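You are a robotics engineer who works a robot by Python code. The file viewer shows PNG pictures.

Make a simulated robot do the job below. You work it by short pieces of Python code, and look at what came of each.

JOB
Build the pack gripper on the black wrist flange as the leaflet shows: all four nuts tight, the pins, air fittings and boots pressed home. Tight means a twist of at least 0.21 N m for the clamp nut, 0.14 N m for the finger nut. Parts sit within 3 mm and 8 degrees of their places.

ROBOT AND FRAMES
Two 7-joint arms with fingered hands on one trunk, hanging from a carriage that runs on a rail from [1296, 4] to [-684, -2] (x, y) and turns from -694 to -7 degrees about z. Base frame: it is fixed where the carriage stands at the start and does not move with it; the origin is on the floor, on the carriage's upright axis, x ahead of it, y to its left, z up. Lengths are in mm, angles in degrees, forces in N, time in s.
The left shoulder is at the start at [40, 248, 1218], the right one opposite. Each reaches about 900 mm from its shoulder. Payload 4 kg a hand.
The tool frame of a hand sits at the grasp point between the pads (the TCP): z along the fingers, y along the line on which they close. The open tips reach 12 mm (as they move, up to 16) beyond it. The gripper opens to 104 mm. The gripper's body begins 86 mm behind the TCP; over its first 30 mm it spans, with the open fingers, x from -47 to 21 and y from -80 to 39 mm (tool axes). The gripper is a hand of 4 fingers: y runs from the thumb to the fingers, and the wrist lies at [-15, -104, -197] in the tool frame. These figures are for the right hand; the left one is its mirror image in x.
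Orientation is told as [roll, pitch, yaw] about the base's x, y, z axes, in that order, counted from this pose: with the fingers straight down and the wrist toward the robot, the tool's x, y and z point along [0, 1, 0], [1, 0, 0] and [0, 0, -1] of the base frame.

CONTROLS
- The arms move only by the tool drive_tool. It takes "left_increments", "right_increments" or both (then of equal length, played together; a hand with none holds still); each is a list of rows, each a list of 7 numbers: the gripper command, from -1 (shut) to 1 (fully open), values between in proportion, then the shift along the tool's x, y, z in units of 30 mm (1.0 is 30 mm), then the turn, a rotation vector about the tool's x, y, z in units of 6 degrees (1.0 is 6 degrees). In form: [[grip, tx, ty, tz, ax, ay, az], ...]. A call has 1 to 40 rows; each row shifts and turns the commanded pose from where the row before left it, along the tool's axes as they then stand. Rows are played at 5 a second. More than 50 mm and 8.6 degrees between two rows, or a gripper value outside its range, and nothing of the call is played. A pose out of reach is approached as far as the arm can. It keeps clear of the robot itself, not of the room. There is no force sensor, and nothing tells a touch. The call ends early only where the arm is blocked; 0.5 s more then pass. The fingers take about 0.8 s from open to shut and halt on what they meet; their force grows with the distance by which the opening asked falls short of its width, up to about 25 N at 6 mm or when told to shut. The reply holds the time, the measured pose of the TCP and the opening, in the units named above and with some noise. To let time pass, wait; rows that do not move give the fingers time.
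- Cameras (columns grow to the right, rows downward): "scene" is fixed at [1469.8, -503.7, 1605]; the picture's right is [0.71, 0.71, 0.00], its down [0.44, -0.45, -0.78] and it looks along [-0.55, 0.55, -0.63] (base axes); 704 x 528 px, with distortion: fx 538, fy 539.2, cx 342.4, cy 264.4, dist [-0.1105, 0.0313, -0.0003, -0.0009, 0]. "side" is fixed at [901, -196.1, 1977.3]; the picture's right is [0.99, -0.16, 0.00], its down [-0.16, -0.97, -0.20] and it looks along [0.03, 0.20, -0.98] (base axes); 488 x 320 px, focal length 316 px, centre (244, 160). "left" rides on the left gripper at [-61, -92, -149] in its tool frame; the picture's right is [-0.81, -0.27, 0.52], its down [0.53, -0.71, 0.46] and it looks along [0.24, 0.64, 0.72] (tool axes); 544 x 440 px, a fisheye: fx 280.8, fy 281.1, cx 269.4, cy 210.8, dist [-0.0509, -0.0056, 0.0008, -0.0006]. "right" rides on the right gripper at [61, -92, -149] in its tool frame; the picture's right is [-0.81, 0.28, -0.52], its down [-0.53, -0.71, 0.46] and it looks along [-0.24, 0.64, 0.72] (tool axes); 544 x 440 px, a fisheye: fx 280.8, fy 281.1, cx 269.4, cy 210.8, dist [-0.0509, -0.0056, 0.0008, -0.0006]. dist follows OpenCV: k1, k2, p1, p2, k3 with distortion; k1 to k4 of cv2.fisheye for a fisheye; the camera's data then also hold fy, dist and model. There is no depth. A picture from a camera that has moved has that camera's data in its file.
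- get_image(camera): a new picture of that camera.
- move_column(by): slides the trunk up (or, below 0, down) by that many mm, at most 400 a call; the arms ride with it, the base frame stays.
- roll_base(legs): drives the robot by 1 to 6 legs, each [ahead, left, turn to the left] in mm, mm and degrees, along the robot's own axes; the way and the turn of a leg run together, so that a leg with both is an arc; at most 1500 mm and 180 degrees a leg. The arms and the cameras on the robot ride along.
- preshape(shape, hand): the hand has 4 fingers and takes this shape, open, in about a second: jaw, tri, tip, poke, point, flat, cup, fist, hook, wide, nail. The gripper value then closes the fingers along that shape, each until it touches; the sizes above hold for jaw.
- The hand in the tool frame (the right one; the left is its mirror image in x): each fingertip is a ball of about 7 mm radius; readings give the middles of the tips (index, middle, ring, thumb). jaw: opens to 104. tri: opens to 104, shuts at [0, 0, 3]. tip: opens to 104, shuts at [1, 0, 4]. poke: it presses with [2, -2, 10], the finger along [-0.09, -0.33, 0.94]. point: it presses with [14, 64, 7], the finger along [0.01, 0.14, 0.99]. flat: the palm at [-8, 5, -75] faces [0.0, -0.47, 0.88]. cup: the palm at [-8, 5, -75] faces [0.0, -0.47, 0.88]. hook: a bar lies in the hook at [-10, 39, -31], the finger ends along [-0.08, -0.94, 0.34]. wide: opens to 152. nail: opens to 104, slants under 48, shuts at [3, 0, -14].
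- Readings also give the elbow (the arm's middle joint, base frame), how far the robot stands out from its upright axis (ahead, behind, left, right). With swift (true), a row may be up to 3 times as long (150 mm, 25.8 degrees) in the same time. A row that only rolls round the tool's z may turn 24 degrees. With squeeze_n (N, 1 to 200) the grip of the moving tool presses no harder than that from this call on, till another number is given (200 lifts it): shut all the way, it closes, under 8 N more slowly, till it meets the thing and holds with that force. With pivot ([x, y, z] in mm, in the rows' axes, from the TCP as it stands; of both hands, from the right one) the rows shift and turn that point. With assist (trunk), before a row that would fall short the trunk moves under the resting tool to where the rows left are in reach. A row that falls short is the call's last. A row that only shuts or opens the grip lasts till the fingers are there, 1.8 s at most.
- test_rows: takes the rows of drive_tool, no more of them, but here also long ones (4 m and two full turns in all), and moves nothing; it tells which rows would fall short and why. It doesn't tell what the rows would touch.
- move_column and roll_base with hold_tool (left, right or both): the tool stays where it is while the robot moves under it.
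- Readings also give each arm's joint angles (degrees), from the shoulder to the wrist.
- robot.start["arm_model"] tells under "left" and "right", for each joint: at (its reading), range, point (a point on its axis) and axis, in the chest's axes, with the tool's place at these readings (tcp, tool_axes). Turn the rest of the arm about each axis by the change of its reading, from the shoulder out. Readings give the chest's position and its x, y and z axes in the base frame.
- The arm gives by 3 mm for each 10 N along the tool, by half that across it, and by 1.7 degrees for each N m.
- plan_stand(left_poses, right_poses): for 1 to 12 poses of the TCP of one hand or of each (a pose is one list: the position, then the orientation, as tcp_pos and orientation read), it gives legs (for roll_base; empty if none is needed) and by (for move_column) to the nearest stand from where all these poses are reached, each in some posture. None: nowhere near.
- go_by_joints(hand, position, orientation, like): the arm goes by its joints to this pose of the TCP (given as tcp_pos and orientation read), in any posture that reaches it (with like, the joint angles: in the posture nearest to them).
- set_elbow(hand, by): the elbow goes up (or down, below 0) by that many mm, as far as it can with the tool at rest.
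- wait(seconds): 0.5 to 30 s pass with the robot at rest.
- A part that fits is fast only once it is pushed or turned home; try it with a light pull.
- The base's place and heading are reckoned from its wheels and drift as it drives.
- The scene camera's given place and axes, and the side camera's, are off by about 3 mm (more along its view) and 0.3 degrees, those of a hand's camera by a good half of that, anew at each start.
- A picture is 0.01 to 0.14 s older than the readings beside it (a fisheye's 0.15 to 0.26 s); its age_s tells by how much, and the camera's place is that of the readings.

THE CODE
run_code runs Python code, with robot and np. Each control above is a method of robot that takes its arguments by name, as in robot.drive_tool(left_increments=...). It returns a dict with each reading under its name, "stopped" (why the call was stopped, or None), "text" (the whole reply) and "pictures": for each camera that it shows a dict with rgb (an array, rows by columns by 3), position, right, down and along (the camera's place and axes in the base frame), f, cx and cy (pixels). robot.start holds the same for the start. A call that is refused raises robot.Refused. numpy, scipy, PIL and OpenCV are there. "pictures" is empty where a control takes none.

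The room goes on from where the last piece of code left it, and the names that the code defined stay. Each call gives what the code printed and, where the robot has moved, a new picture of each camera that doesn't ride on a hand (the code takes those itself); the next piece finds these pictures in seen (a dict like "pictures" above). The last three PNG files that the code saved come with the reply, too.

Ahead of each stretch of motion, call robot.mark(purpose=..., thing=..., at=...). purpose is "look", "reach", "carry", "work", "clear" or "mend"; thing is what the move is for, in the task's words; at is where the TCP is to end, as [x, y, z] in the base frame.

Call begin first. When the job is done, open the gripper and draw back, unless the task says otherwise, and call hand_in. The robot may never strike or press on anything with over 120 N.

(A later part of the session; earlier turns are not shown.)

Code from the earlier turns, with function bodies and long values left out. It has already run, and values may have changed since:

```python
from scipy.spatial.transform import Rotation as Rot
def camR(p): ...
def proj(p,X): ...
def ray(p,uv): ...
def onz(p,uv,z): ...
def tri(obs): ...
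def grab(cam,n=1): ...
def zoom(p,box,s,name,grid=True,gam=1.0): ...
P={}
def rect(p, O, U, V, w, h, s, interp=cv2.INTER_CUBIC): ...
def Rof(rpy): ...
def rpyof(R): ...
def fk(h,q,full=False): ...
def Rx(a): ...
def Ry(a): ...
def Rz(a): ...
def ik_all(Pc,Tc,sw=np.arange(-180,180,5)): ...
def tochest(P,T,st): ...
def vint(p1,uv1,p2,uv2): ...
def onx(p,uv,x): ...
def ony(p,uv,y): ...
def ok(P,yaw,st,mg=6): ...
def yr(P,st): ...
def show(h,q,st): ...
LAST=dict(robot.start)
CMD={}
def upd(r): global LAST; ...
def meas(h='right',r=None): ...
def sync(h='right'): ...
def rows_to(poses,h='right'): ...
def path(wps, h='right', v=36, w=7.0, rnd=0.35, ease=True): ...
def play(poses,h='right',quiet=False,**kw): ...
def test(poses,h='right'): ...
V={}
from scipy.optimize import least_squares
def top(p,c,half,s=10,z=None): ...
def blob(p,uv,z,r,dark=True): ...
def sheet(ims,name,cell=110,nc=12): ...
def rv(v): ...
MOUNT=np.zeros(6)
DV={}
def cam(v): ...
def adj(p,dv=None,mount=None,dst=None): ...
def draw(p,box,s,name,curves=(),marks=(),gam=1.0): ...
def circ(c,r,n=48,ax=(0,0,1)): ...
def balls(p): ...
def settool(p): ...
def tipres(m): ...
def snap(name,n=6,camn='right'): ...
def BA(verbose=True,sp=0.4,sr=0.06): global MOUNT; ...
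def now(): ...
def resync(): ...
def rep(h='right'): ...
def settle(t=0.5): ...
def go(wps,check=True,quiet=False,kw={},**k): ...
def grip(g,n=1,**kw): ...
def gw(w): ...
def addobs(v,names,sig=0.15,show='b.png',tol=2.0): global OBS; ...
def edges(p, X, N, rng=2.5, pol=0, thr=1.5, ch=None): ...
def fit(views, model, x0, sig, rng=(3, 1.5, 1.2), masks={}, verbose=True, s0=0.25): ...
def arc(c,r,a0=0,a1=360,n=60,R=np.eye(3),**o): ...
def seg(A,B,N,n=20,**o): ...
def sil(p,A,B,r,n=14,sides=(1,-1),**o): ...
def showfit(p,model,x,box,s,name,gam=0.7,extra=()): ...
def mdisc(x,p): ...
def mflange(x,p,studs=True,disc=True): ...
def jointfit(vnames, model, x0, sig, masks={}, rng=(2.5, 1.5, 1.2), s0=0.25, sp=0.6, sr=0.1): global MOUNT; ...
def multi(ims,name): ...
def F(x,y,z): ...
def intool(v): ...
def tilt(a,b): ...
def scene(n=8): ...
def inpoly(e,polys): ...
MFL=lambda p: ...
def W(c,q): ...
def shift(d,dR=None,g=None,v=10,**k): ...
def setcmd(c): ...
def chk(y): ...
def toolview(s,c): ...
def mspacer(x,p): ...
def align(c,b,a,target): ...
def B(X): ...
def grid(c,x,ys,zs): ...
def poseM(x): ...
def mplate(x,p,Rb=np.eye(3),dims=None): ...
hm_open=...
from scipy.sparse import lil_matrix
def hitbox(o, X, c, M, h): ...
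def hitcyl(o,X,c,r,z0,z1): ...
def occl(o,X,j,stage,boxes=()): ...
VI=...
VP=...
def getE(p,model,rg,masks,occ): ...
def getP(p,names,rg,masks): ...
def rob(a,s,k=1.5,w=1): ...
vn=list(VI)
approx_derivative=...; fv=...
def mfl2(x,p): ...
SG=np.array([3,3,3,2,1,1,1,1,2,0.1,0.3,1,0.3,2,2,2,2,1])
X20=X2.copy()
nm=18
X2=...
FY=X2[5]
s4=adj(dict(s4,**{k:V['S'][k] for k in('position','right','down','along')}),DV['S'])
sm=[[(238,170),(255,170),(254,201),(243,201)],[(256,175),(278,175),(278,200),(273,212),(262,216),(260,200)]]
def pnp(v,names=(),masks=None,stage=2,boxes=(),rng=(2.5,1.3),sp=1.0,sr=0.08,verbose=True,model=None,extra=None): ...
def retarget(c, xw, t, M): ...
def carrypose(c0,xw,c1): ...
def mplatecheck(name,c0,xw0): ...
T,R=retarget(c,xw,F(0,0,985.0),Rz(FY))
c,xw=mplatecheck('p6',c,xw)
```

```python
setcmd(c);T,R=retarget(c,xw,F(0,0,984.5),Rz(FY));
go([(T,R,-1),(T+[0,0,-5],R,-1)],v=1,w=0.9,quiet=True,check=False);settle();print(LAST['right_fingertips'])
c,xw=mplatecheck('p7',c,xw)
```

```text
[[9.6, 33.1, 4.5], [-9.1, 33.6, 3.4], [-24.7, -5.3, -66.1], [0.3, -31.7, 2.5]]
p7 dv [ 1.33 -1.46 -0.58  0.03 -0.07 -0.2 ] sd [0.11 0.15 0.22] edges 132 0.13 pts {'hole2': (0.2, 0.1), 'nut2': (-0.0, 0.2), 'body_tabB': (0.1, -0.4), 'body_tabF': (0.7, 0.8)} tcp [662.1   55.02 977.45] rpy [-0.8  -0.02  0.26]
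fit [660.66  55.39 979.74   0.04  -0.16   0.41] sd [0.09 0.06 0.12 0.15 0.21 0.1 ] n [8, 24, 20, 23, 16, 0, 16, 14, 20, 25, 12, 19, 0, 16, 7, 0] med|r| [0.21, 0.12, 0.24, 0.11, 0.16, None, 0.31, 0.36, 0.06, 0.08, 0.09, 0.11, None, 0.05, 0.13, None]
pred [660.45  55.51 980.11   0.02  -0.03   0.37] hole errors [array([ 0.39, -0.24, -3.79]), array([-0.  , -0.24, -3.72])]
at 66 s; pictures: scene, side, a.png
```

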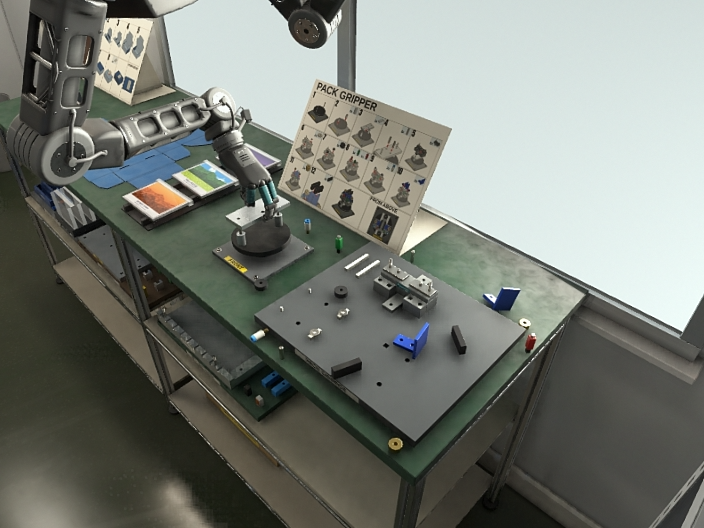

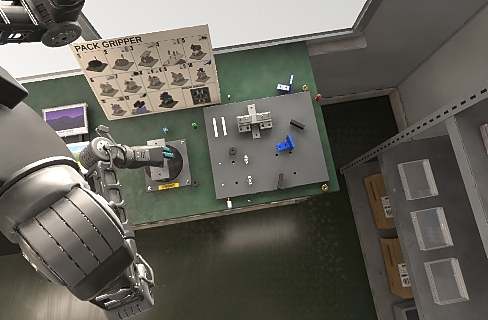

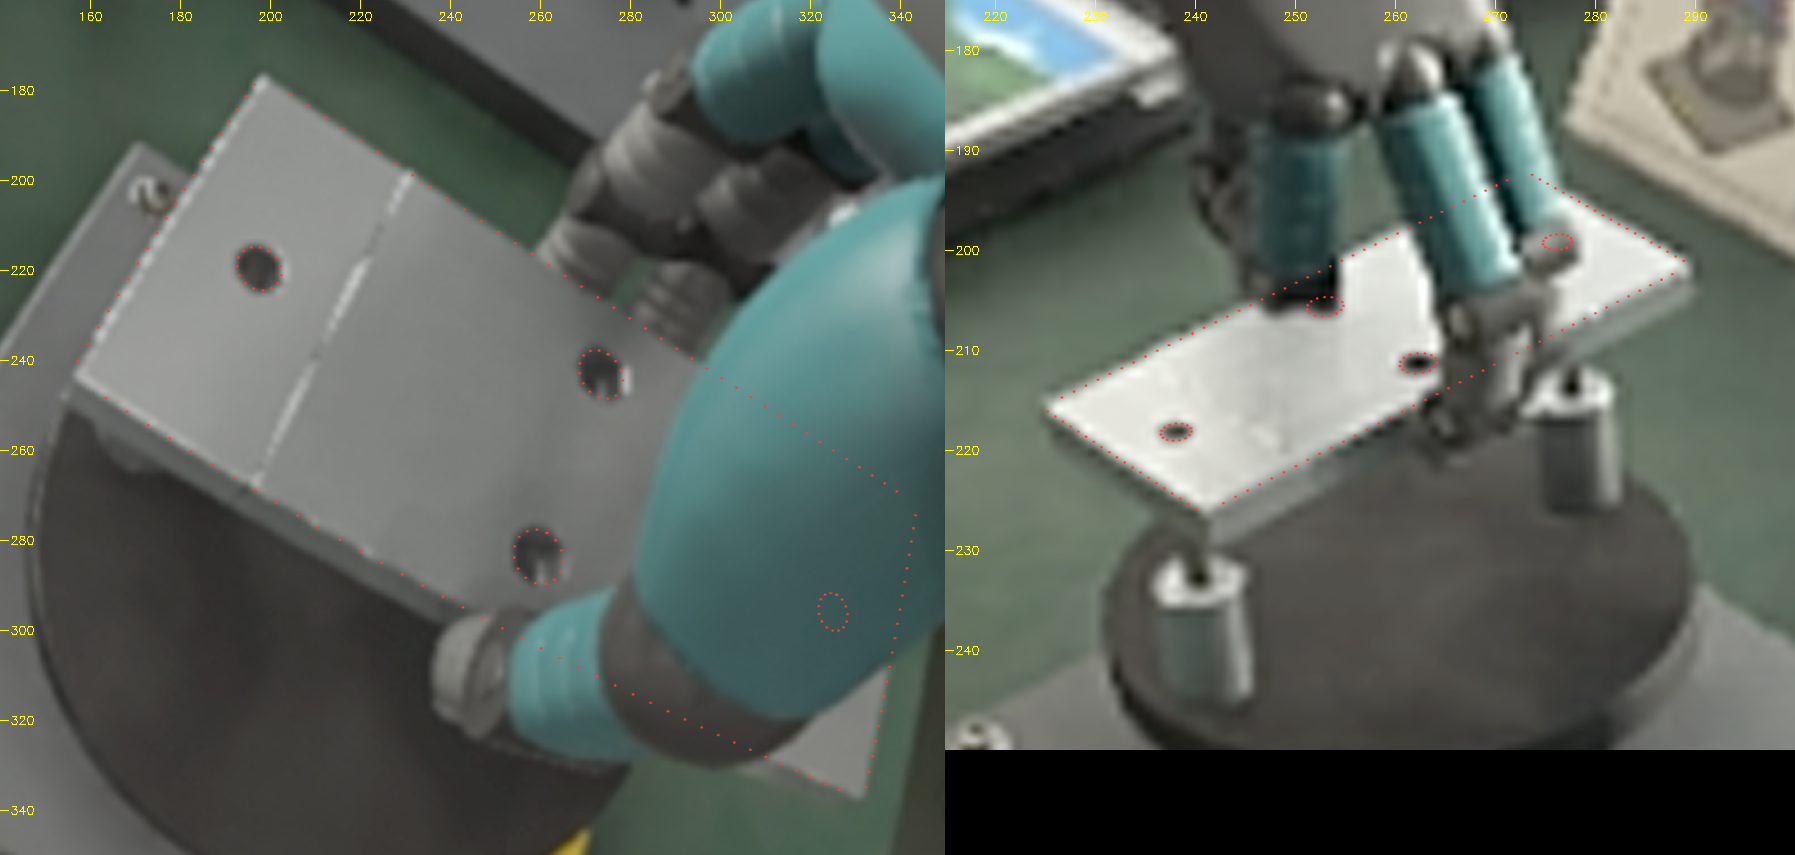

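```python
setcmd(c);shift([-0.1,0.1,-29.0],v=7);settle();print(LAST['right_fingertips'])
c,xw=mplatecheck('p8',c,xw)
print('mount',MOUNT)
for k,obs in {'pin1':[(cam('S'),(281,347)),(cam('R1'),(220.3,161.5))],'pin2':[(cam('S'),(412.5,251)),(cam('R4'),(94.3,130.5)),(cam('p1'),(146,177.3))]}.items():
    X,e=tri(obs);P[k]=X;print(k,X,e)
multi([zoom(V['p2'],(130,100,190,175),10,'b.png',gam=0.7),zoom(V['p1'],(125,160,165,205),14,'b.png',gam=0.7),zoom(V['S'],(265,335,300,370),16,'b.png',gam=0.7)],'b.png')
```

```text
[[9.6, 33.1, 4.5], [-9.1, 33.6, 3.4], [-24.7, -5.3, -66.1], [-0.9, -31.6, 3.2]]
p8 dv [ 0.79 -0.01 -0.76  0.04 -0.02 -0.14] sd [0.09 0.11 0.2 ] edges 127 0.16 pts {'hole2': (0.1, 0.2), 'nut2': (0.1, 0.0), 'body_tabB': (-0.1, -0.3), 'body_tabF': (0.3, 0.5)} tcp [662.11  55.29 948.19] rpy [-0.79 -0.05  0.27]
fit [660.66  55.37 950.51   0.02  -0.14   0.86] sd [0.09 0.07 0.12 0.15 0.21 0.11] n [8, 24, 20, 23, 14, 0, 15, 16, 20, 24, 11, 17, 0, 15, 7, 0] med|r| [0.2, 0.12, 0.2, 0.1, 0.36, None, 0.22, 0.37, 0.07, 0.03, 0.07, 0.14, None, 0.09, 0.09, None]
pred [660.66  55.67 950.48   0.05  -0.2    0.42] hole errors [array([  0.8 ,  -0.27, -33.01]), array([ -0.41,  -0.28, -32.98])]
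mount [-0.41  0.44  1.04 -0.25  0.06 -0.07]
pin1 [ 932.39 -115.89  888.41] [array([ 0.1, -0.1]), array([0.1, 0.1])]
pin2 [921.62 270.14 889.63] [array([0.1, 0.2]), array([-0.3, -0.4]), array([ 0.1, -0.1])]
at 68 s; pictures: scene, side, a.png, b.png
```

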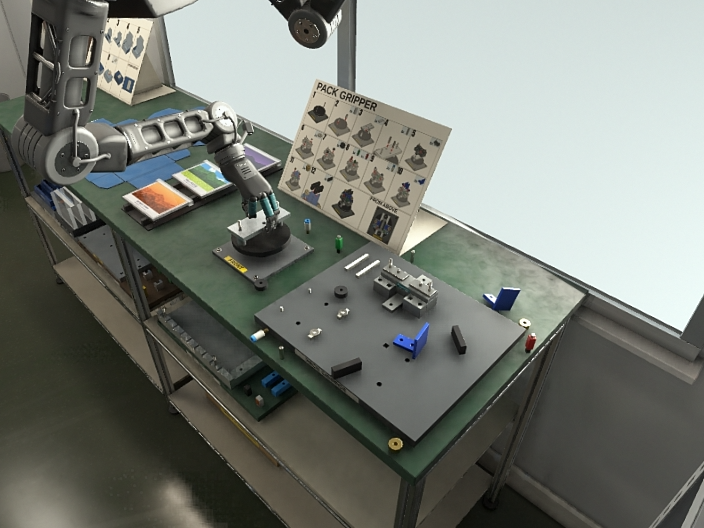

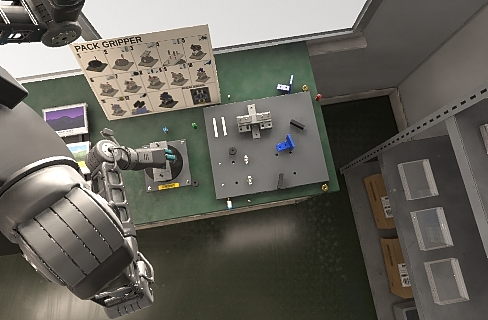

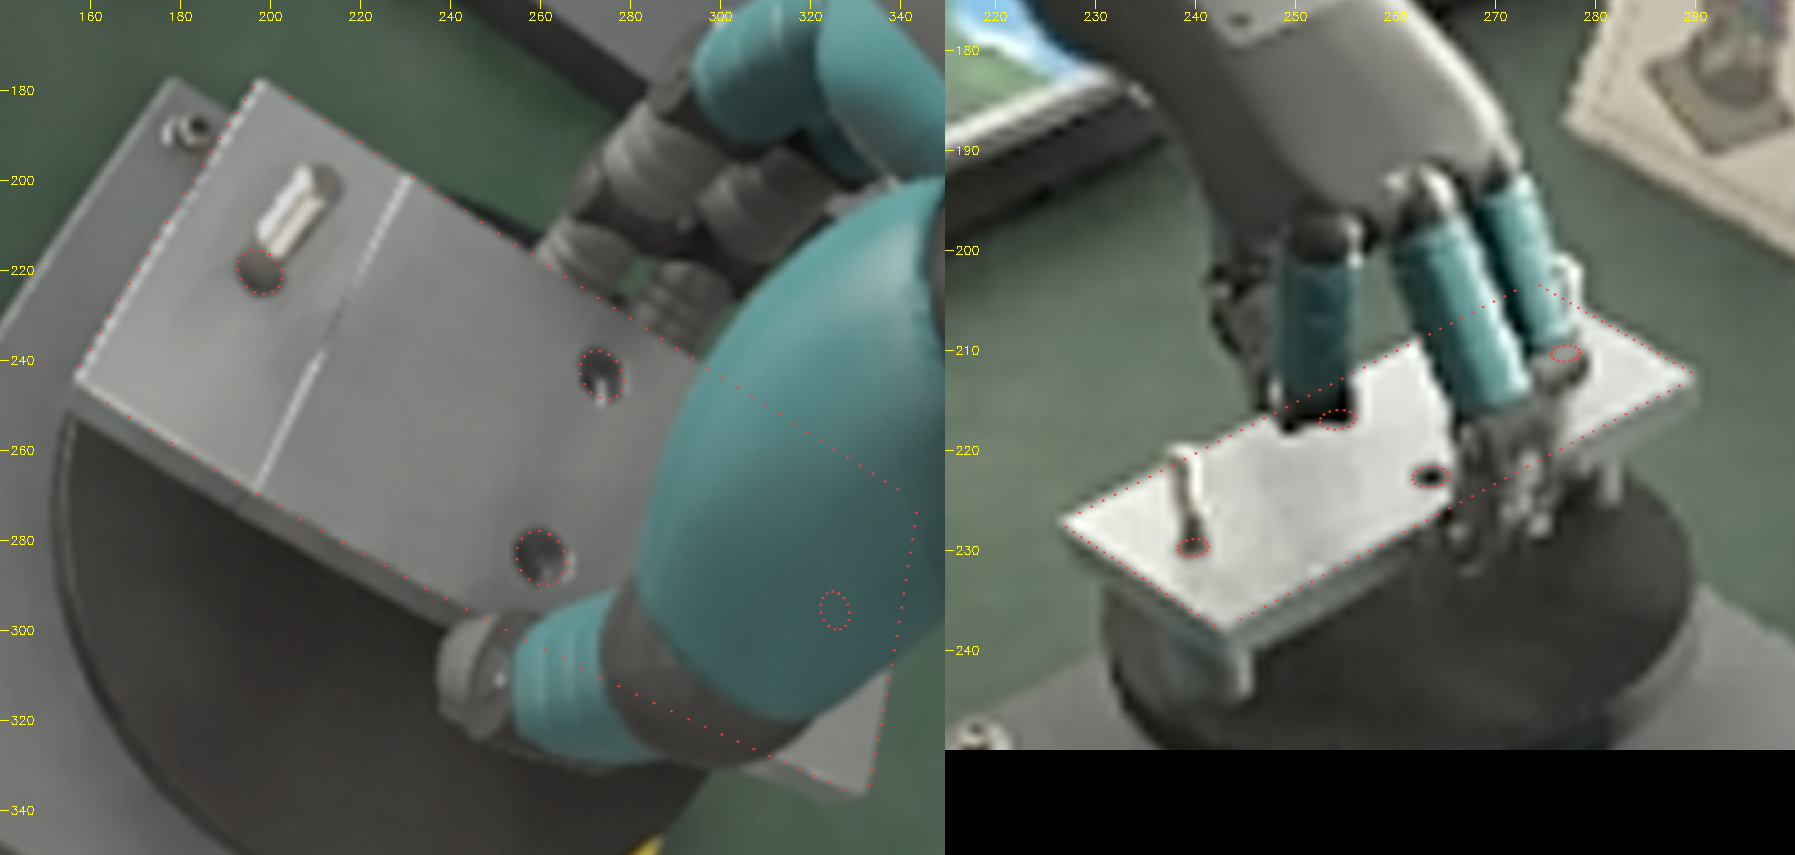

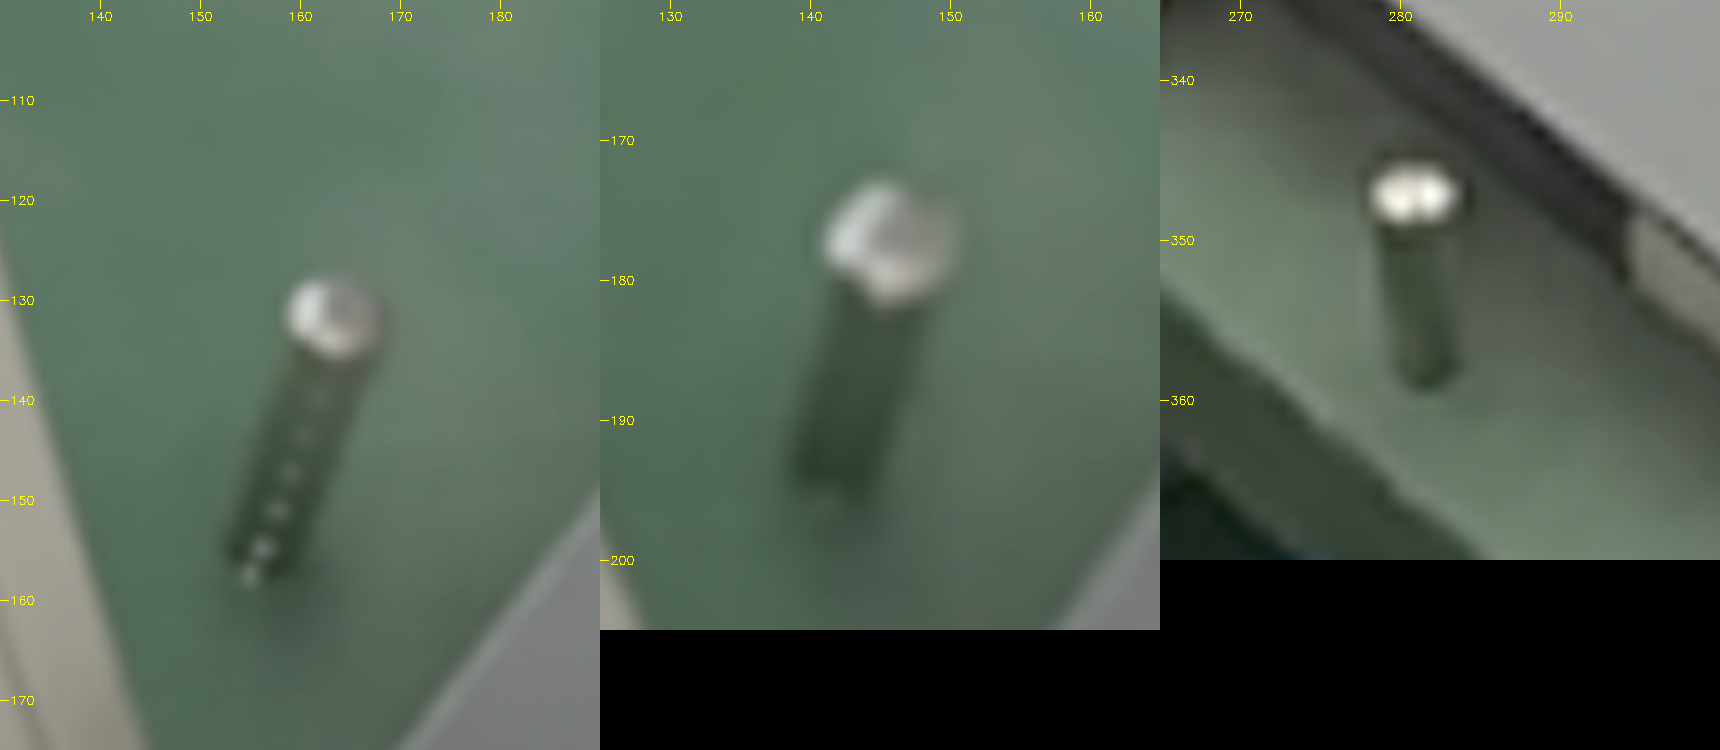

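```python
setcmd(c);p0,R,g=CMD['right']
robot.mark(purpose='clear',thing='adapter plate',at=list(p0+[0,0,55]))
grip(gw(64),2)
go([(p0+[0,0,25],R,gw(70)),(p0+[12,4,58],Rof([0,0,5]),gw(85))],v=25,quiet=True)
r=upd(robot.preshape(shape='tip',hand='right'));CMD['right'][2]=1.0;print(r['right_fingertips'],r['right_grip_width'])
snap('q0');zoom(V['q0'],(60,130,400,420),3.5,'b.png',gam=0.8)
T=np.array([921.6,270.1,925]);robot.mark(purpose='reach',thing='pin',at=[921.6,270.1,885])
go([([850,190,1000],Rof([0,0,32]),gw(40)),(T+[-4,-4,25],Rof([0,0,40]),gw(22)),(T,Rof([0,0,40]),gw(20))],v=36,quiet=True);settle();rep()
snap('q1');zoom(V['q1'],(0,0,544,440),2.5,'a.png',gam=0.8);
```

```text
[[0.2, 56.6, 2.9], [-9.0, -4.5, -41.4], [-24.6, -6.7, -55.7], [0.3, -59.2, 2.3]] 97.4
t 75.7 tcp [918.48 271.71 925.45] rpy [-0.01  0.1  39.93] err [-3.12  1.61  0.45] [-0.07  0.07 -0.07] w 17.1 q [18.1, 12.0, -53.5, 72.3, -9.4, -50.9, 57.6] Lelb [519.0, 364.5, 1288.5] chest z 1541.1
  tips [[0.2, 16.3, 3.6], [-8.1, -3.9, -47.4], [-25.1, -7.0, -54.5], [-0.2, -18.1, 3.0]]
at 76 s; pictures: scene, side, b.png, a.png
```

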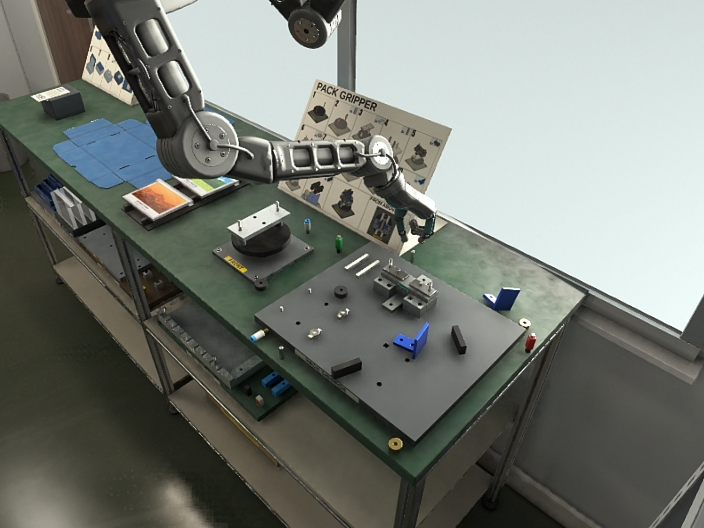

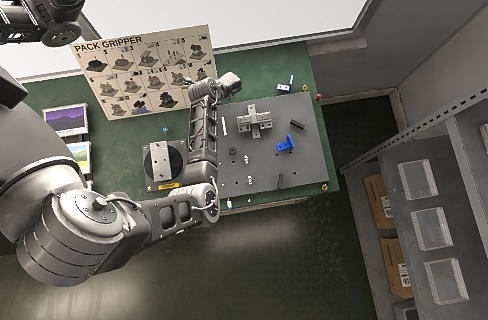

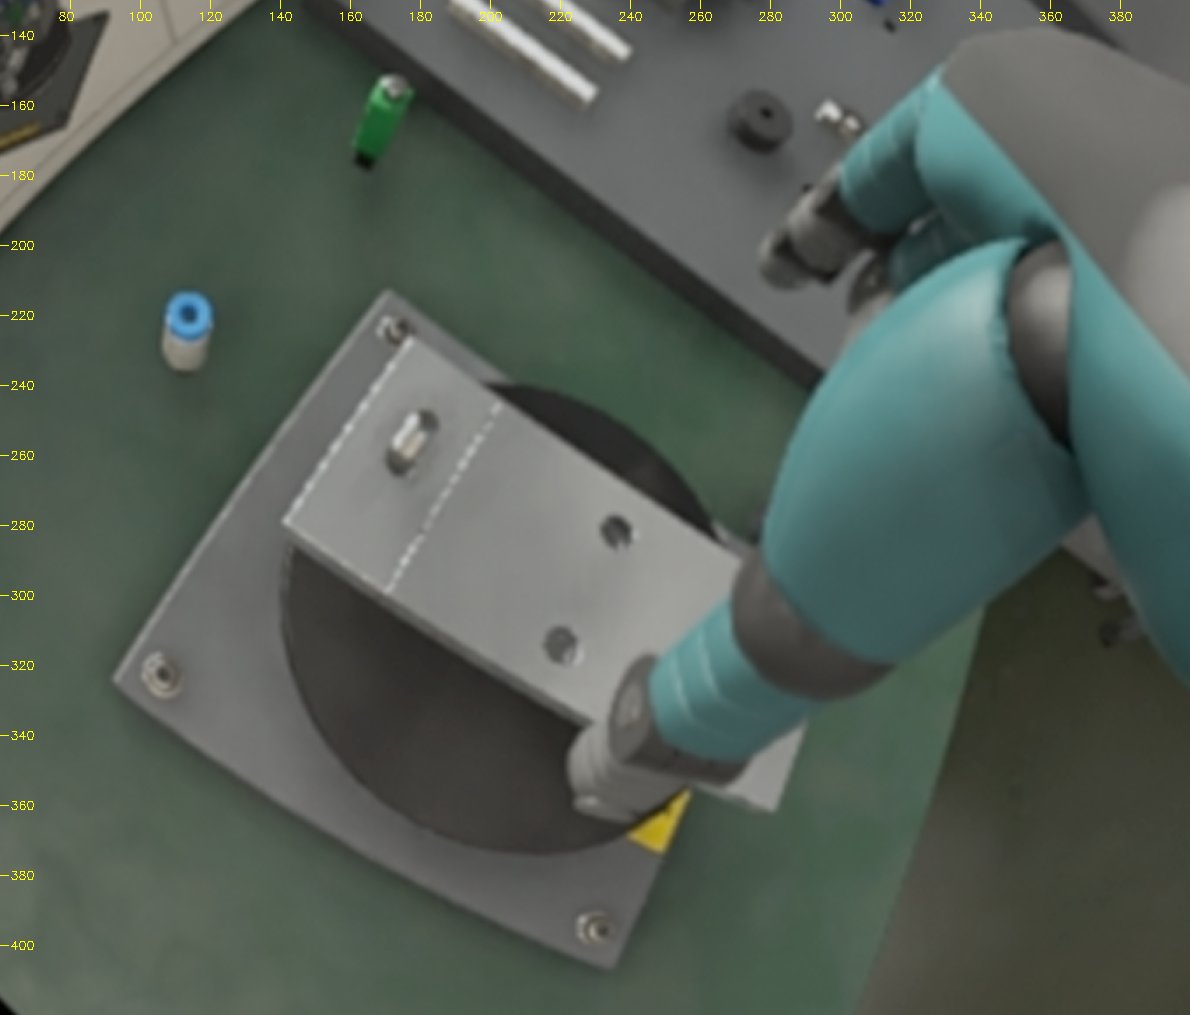

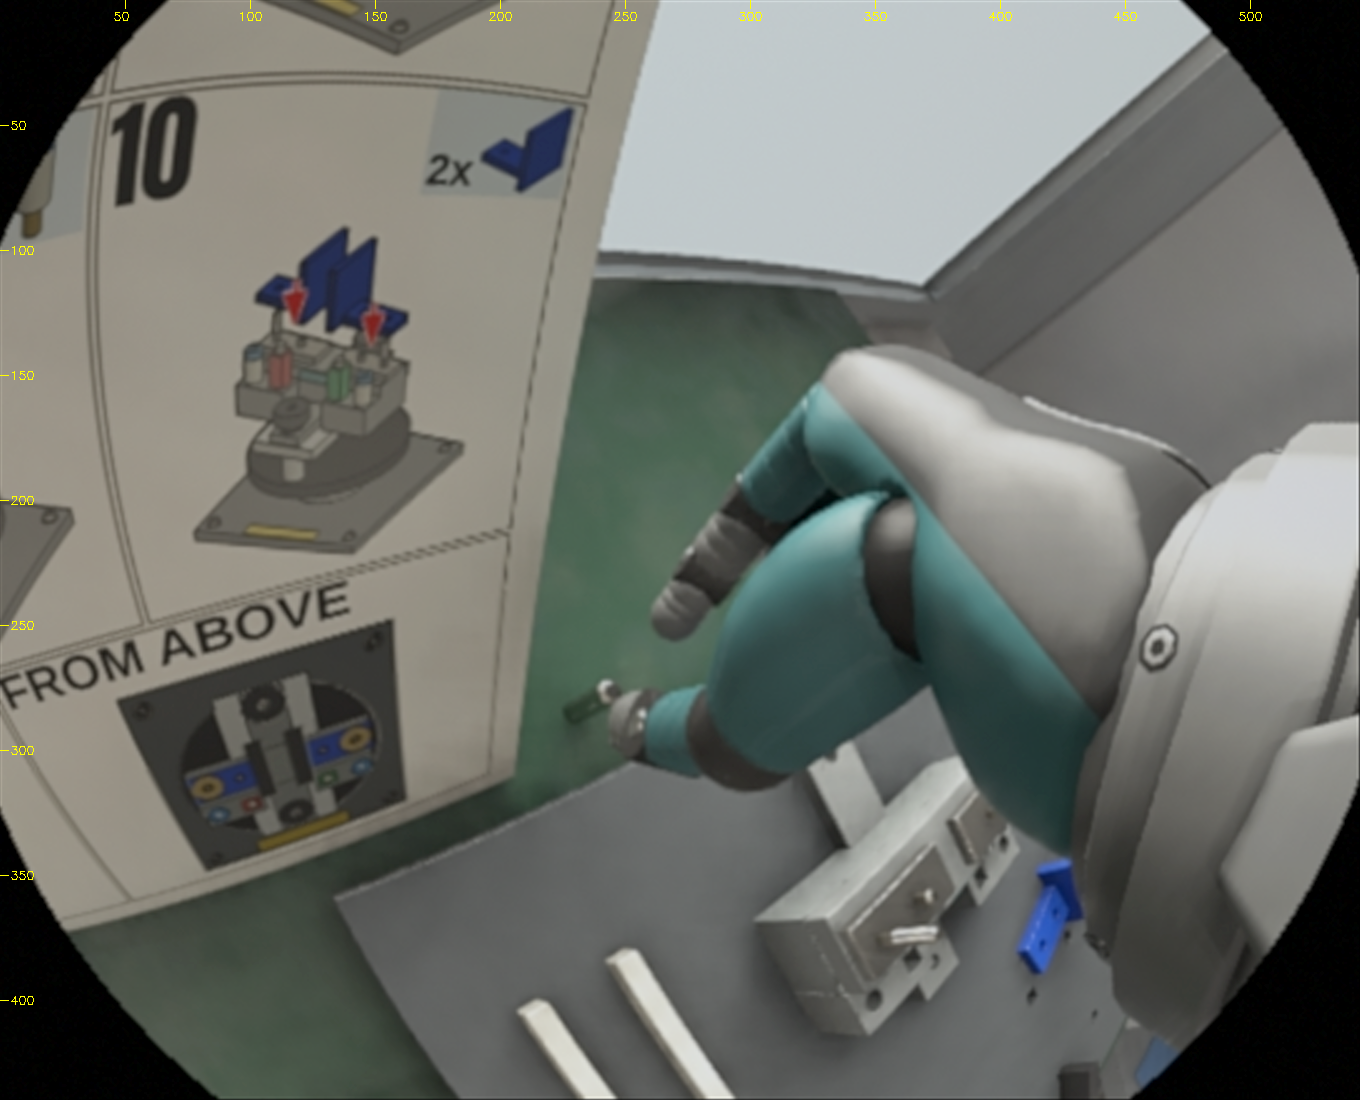

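```python
def mtray(x,p):
    x0,x1,y0,y1,z,yaw=x;M=Rz(yaw);c=np.array([1020,80,0.]);out=[]
    for a,b,N in(((x0,y0),(x1,y0),(0,-1,0)),((x1,y0),(x1,y1),(1,0,0)),((x1,y1),(x0,y1),(0,1,0)),((x0,y1),(x0,y0),(-1,0,0))):
        A=c+M@[*a,z];B_=c+M@[*b,z];out.append(seg(A+0.02*(B_-A),B_+0.02*(A-B_),M@N,50,ch=(-0.5,0,-0.5),thr=5))
    return out
print(onz(cam('p1'),(110,288),878.2),onz(cam('p1'),(386.5,396),878.2),onz(cam('S'),(415,440.5),878.2),onz(cam('S'),(525.5,328),878.2))
XT=fit([cam(v) for v in('R4','p1','p2','S','h1','g1')],mtray,[-197.5,202,-171.5,169,878.2,0.2],[3,3,3,3,0.2,0.3],masks={0:[hm_open],1:[hm_open],2:[hm_open],4:[hm_open],5:[hm_open]},rng=(2.5,1.3))
MT=lambda p:mtray(XT,p)
tip_mask=[(242,275),(256,245),(275,205),(330,135),(544,160),(544,440),(430,440),(425,350),(370,280),(312,320),(258,311),(242,300)]
c=pnp('q1',['body_h1','body_h2','fing1_h1','hole3'],masks=[tip_mask],model=lambda p:[],extra=MT)
def mpin(x,p,L=29.0):
    b=np.array([x[0],x[1],x[2]]);M=tilt(x[4],x[5]);t=b+M@[0,0,x[6]]
    return sil(p,b+M@[0,0,2],b+M@[0,0,x[6]-7],x[3],14,pol=1)+[arc(t-M@[0,0,0.8],x[3],0,360,24,M,pol=-1,thr=4)]
vs=[c,cam('p2'),cam('p1'),cam('R4'),cam('S')]
xq=fit(vs,mpin,[921.6,270.1,860.3,3.5,0,0,29],[2,2,0.01,0.5,0.01,0.01,1.5],masks={0:[[(244,279),(256,272),(256,300),(242,300)]]},rng=(2,1.2))
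ims=[]
for p in vs:
    u=proj(p,[921.6,270.1,875])[0].astype(int);ims.append(showfit(p,mpin,xq,(u[0]-18,u[1]-22,u[0]+18,u[1]+22),10,'a.png'))
multi(ims,'a.png')
```

```text
[820.85 244.88 878.2 ] [822.48 -94.26 878.2 ] [1221.75  -90.64  878.2 ] [1219.08  248.81  878.2 ]
fit [-199.24  201.66 -172.96  167.51  878.51    0.21] sd [0.08 0.1  0.15 0.06 0.08 0.02] n [0, 22, 39, 6, 12, 22, 49, 50, 0, 24, 49, 49, 48, 50, 49, 31, 27, 0, 0, 23, 0, 25, 31, 1] med|r| [None, 0.13, 0.15, 0.59, 0.67, 0.19, 0.09, 0.3, None, 0.16, 0.09, 0.5, 0.11, 0.06, 0.16, 0.05, 0.22, None, None, 0.29, None, 0.5, 0.29, 0.49]
q1 dv [ 2.   -0.83 -2.59 -0.09 -0.06 -0.03] sd [0.16 0.13 0.3 ] edges 21 0.14 pts {'body_h1': (-0.4, -0.1), 'body_h2': (-0.2, -0.3), 'fing1_h1': (0.5, 0.2), 'hole3': (0.2, 0.1)} tcp [920.48 270.88 922.86] rpy [-0.12  0.11 39.9 ]
fit [921.75 269.82 860.3    3.7   -0.    -0.    30.18] sd [0.1  0.06 0.01 0.05 0.01 0.01 0.18] n [13, 11, 5, 14, 13, 19, 14, 14, 22, 13, 14, 24, 14, 14, 24] med|r| [0.12, 0.37, 0.68, 0.04, 0.65, 0.5, 0.12, 0.08, 0.4, 0.12, 0.12, 0.42, 0.24, 0.16, 0.29]
at 76 s; pictures: a.png
```

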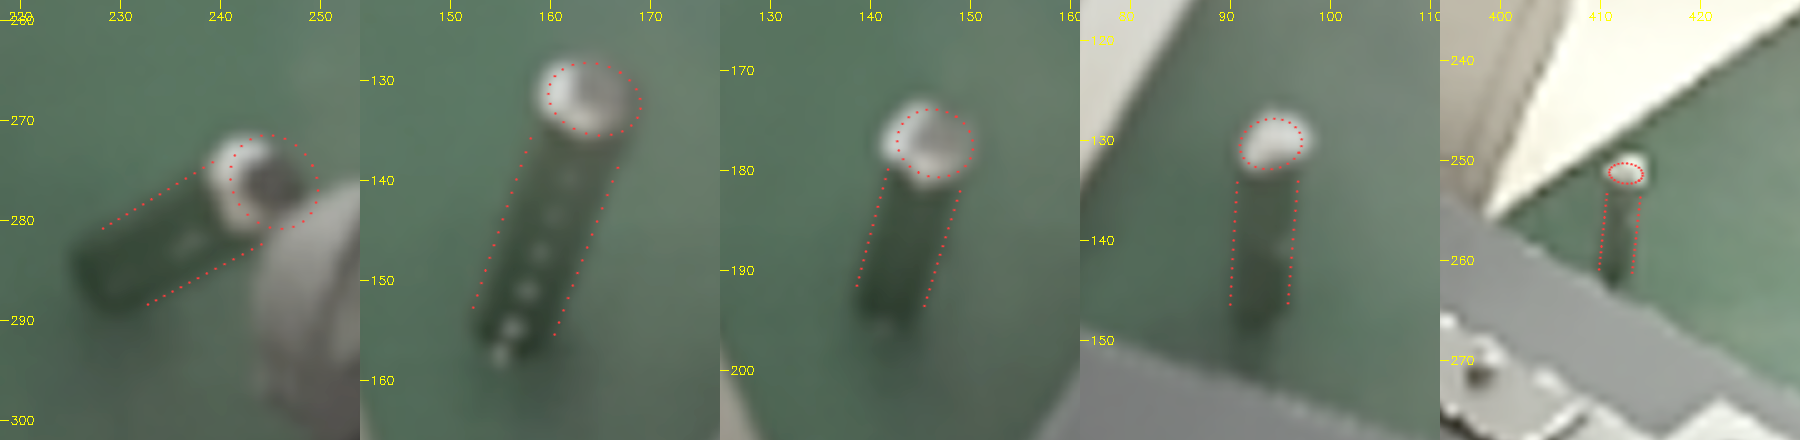

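```python
setcmd(c);R=Rof([0,0,40]);PIN=np.array([921.75,269.8,0]);T=PIN+[0,0,885]-R@[0.3,-0.5,0]
go([(T+[0,0,18],R,gw(16)),(T,R,gw(15))],v=12,quiet=True);settle();rep()
snap('q2');c=pnp('q2',['body_h1','body_h2','fing1_h1','hole3'],masks=[tip_mask],model=lambda p:[],extra=MT)
print('pin in tool',c['R'].T@(PIN+[0,0,881.5]-c['tcp']))
def pinlines(b,t,r=3.9): return [circ(b,r,20,t-b),circ(t,r,20,t-b)]
s=scene();u=proj(s,c['tcp'])[0].astype(int)
multi([draw(c,(225,225,295,305),10,'a.png',pinlines(PIN+[0,0,860.3],PIN+[0,0,890])+balls(c)[::2],gam=0.7),draw(s,(u[0]-22,u[1]-25,u[0]+22,u[1]+20),16,'a.png',balls(dict(c,position=s['position']))[::2],gam=0.7)],'a.png')
```

```text
t 77.7 tcp [922.01 269.92 887.18] rpy [-0.16  0.12 39.84] err [-0.32  0.03  2.18] [-0.2  -0.01 -0.16] w 13.8 q [18.7, 8.8, -53.4, 62.5, -12.3, -44.2, 59.9] Lelb [519.0, 364.5, 1288.5] chest z 1541.1
  tips [[1.0, 14.8, 3.7], [-8.1, -3.9, -47.4], [-24.6, -6.5, -56.7], [0.3, -15.0, 3.3]]
q2 dv [ 1.04 -0.18 -1.05 -0.04 -0.    0.01] sd [0.14 0.13 0.29] edges 17 0.08 pts {'body_h1': (-1.2, -0.6), 'body_h2': (0.1, 1.3)} tcp [923.05 269.74 886.13] rpy [-0.19  0.14 39.85]
pin in tool [ 0.89 -0.95  4.63]
at 78 s; pictures: scene, side, a.png
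```

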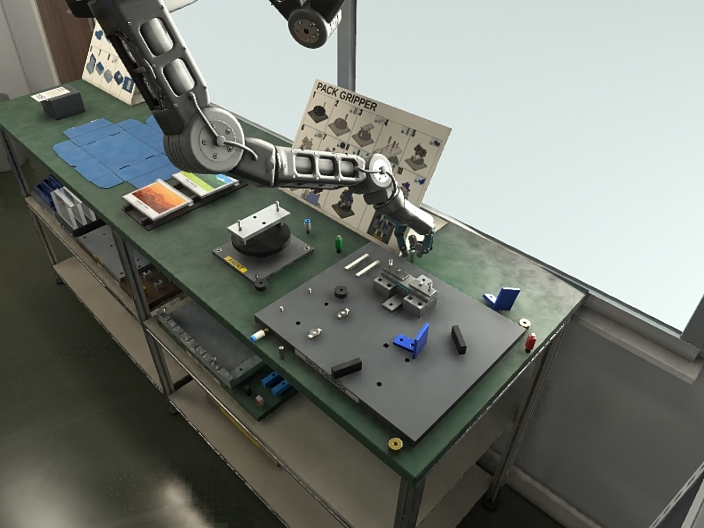

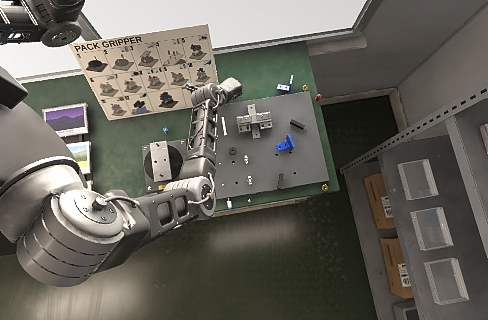

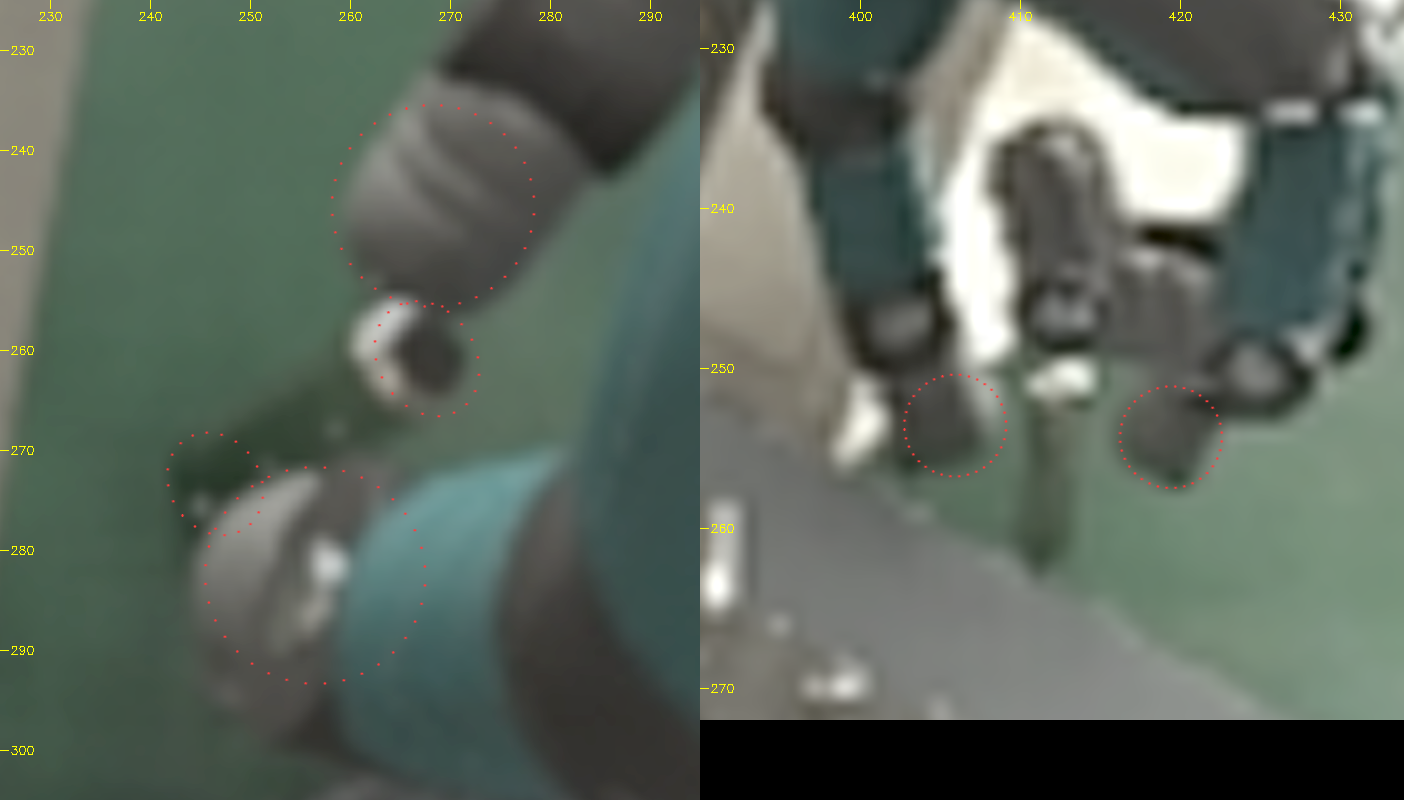

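```python
setcmd(c);shift([-0.3,-0.3,-1]);r=grip(-1,1,squeeze_n=6);print(r['right_fingertips'],r['right_grip_width'],r['clock'])
robot.mark(purpose='carry',thing='pin',at=[644.5,55.6,980])
shift([0,0,24],v=9,kw=dict(squeeze_n=14));settle();rep()
snap('q3');c=pnp('q3',['body_h1','body_h2','fing1_h1','hole3'],masks=[tip_mask],model=lambda p:[],extra=MT)
b0=W(c,[0.9,-0.5,24.8]);t0=W(c,[0.9,-0.5,-4.9]);s=scene();u=proj(s,c['tcp'])[0].astype(int)
multi([draw(c,(225,225,295,305),10,'a.png',pinlines(b0,t0)+balls(c)[::2],gam=0.7),draw(s,(u[0]-22,u[1]-25,u[0]+22,u[1]+20),16,'a.png',pinlines(b0,t0),gam=0.7)],'a.png')
```

```text
[[1.1, 9.7, 3.9], [-9.1, -3.8, -51.5], [-25.3, -7.6, -60.6], [-0.1, -8.5, 2.7]] 2.5 79.4
t 81.1 tcp [921.96 270.46 910.66] rpy [-0.13  0.11 39.88] err [-0.79  1.01  1.53] [0.06 0.02 0.03] w 2.7 q [18.1, 10.7, -52.9, 68.6, -10.5, -48.2, 57.9] Lelb [519.0, 364.5, 1288.5] chest z 1541.1
  tips [[0.7, 9.4, 3.9], [-8.7, -3.4, -57.6], [-24.8, -3.9, -64.6], [0.0, -8.0, 3.8]]
q3 dv [ 1.14 -0.58 -2.88 -0.08 -0.05 -0.06] sd [0.14 0.12 0.28] edges 19 0.09 pts {'body_h1': (-0.2, -0.5), 'body_h2': (-0.3, -1.0), 'fing1_h1': (0.4, 0.2), 'hole3': (0.2, 0.3)} tcp [923.1  269.88 907.78] rpy [-0.22  0.13 39.82]
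at 81 s; pictures: scene, side, a.png
```

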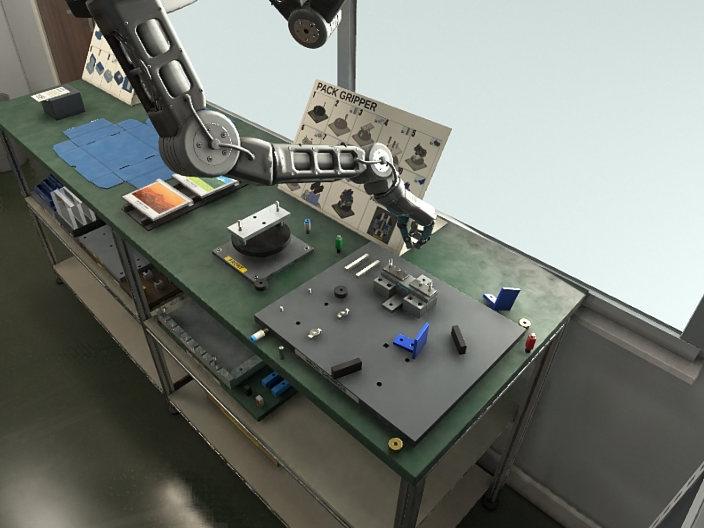

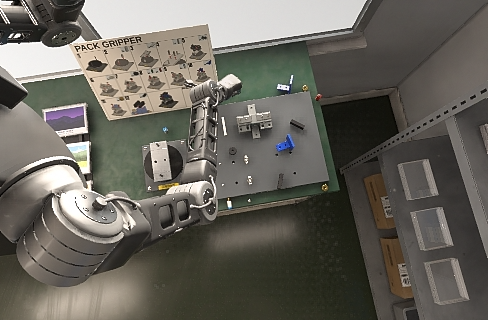

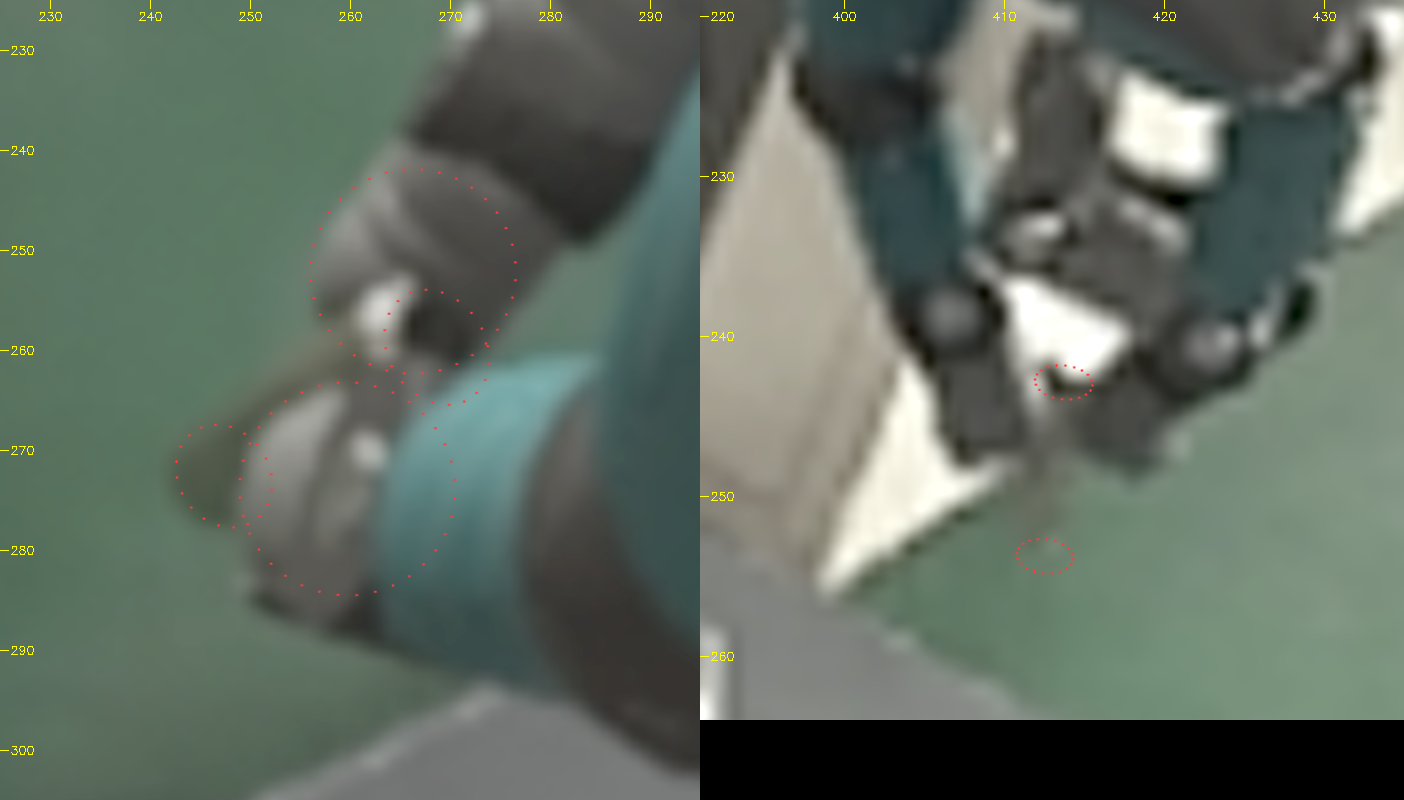

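```python
setcmd(c);p0=CMD['right'][0];R=Rof([0,0,52]);T=F(-16,0,958.5)-R@[0.9,-0.5,24.8]
go([(p0+[-3,-8,45],Rof([0,0,41]),-1),([800,160,1012],Rof([0,0,47]),-1),(T+[22,12,28],R,-1),(T+[0,0,8],R,-1),(T,R,-1)],v=32,quiet=True);settle();rep()
PLB=[(F(0,0,945.5),Rz(FY),(30,68,6))]
snap('q4');c=pnp('q4',['hole1','hole2','nut1','nut2'],masks=[tip_mask],boxes=PLB);s=scene()
u=proj(s,c['tcp'])[0].astype(int)
xpl=fit([c,s],mplate,[*F(0,0,950.5),0,0,0.6],[1,1,0.5,.3,.3,1],masks={0:[tip_mask,[(235,262),(262,250),(262,290),(235,290)]],1:[[(u[0]-16,u[1]-20),(u[0]+18,u[1]-20),(u[0]+10,u[1]+5),(u[0]+5,u[1]+14),(u[0]-5,u[1]+14),(u[0]-10,u[1]+5)]]},rng=(2,1.2))
showfit(c,mplate,xpl,(140,160,340,400),4.5,'b.png',0.8)
b0=W(c,[0.9,-0.5,24.8]);t0=W(c,[0.9,-0.5,-4.9])
multi([draw(c,(225,235,295,305),11,'a.png',pinlines(b0,t0),gam=0.8),draw(s,(u[0]-22,u[1]-20,u[0]+22,u[1]+25),17,'a.png',pinlines(b0,t0),gam=0.8)],'a.png')
```

```text
t 84.8 tcp [645.41  53.33 985.12] rpy [ 0.43 -0.17 52.28] err [-0.1  -2.1   1.82] [0.4  0.23 0.28] w 0.1 q [-18.7, 37.2, -68.2, 120.3, -40.2, -62.8, 70.6] Lelb [519.0, 365.2, 1288.9] chest z 1540.8
  tips [[3.5, -4.8, 0.3], [-9.1, -2.3, -57.8], [-25.7, -4.1, -65.9], [-7.6, 3.2, -0.9]]
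q4 dv [-0.35  0.31 -0.3  -0.02  0.01 -0.03] sd [0.12 0.16 0.23] edges 163 0.18 pts {'hole1': (-0.0, 0.1), 'nut1': (0.1, -0.0)} tcp [645.05  53.64 984.82] rpy [ 0.43 -0.15 52.25]
fit [660.48  55.63 950.41  -0.04  -0.01   0.91] sd [0.08 0.1  0.1  0.12 0.19 0.1 ] n [16, 10, 17, 40, 13, 16, 0, 0, 20, 40, 18, 25, 12, 13, 16, 8] med|r| [0.27, 0.13, 0.48, 0.13, 0.23, 0.38, None, None, 0.05, 0.03, 0.1, 0.09, 0.2, 0.09, 0.08, 0.21]
at 85 s; pictures: scene, side, b.png, a.png
```

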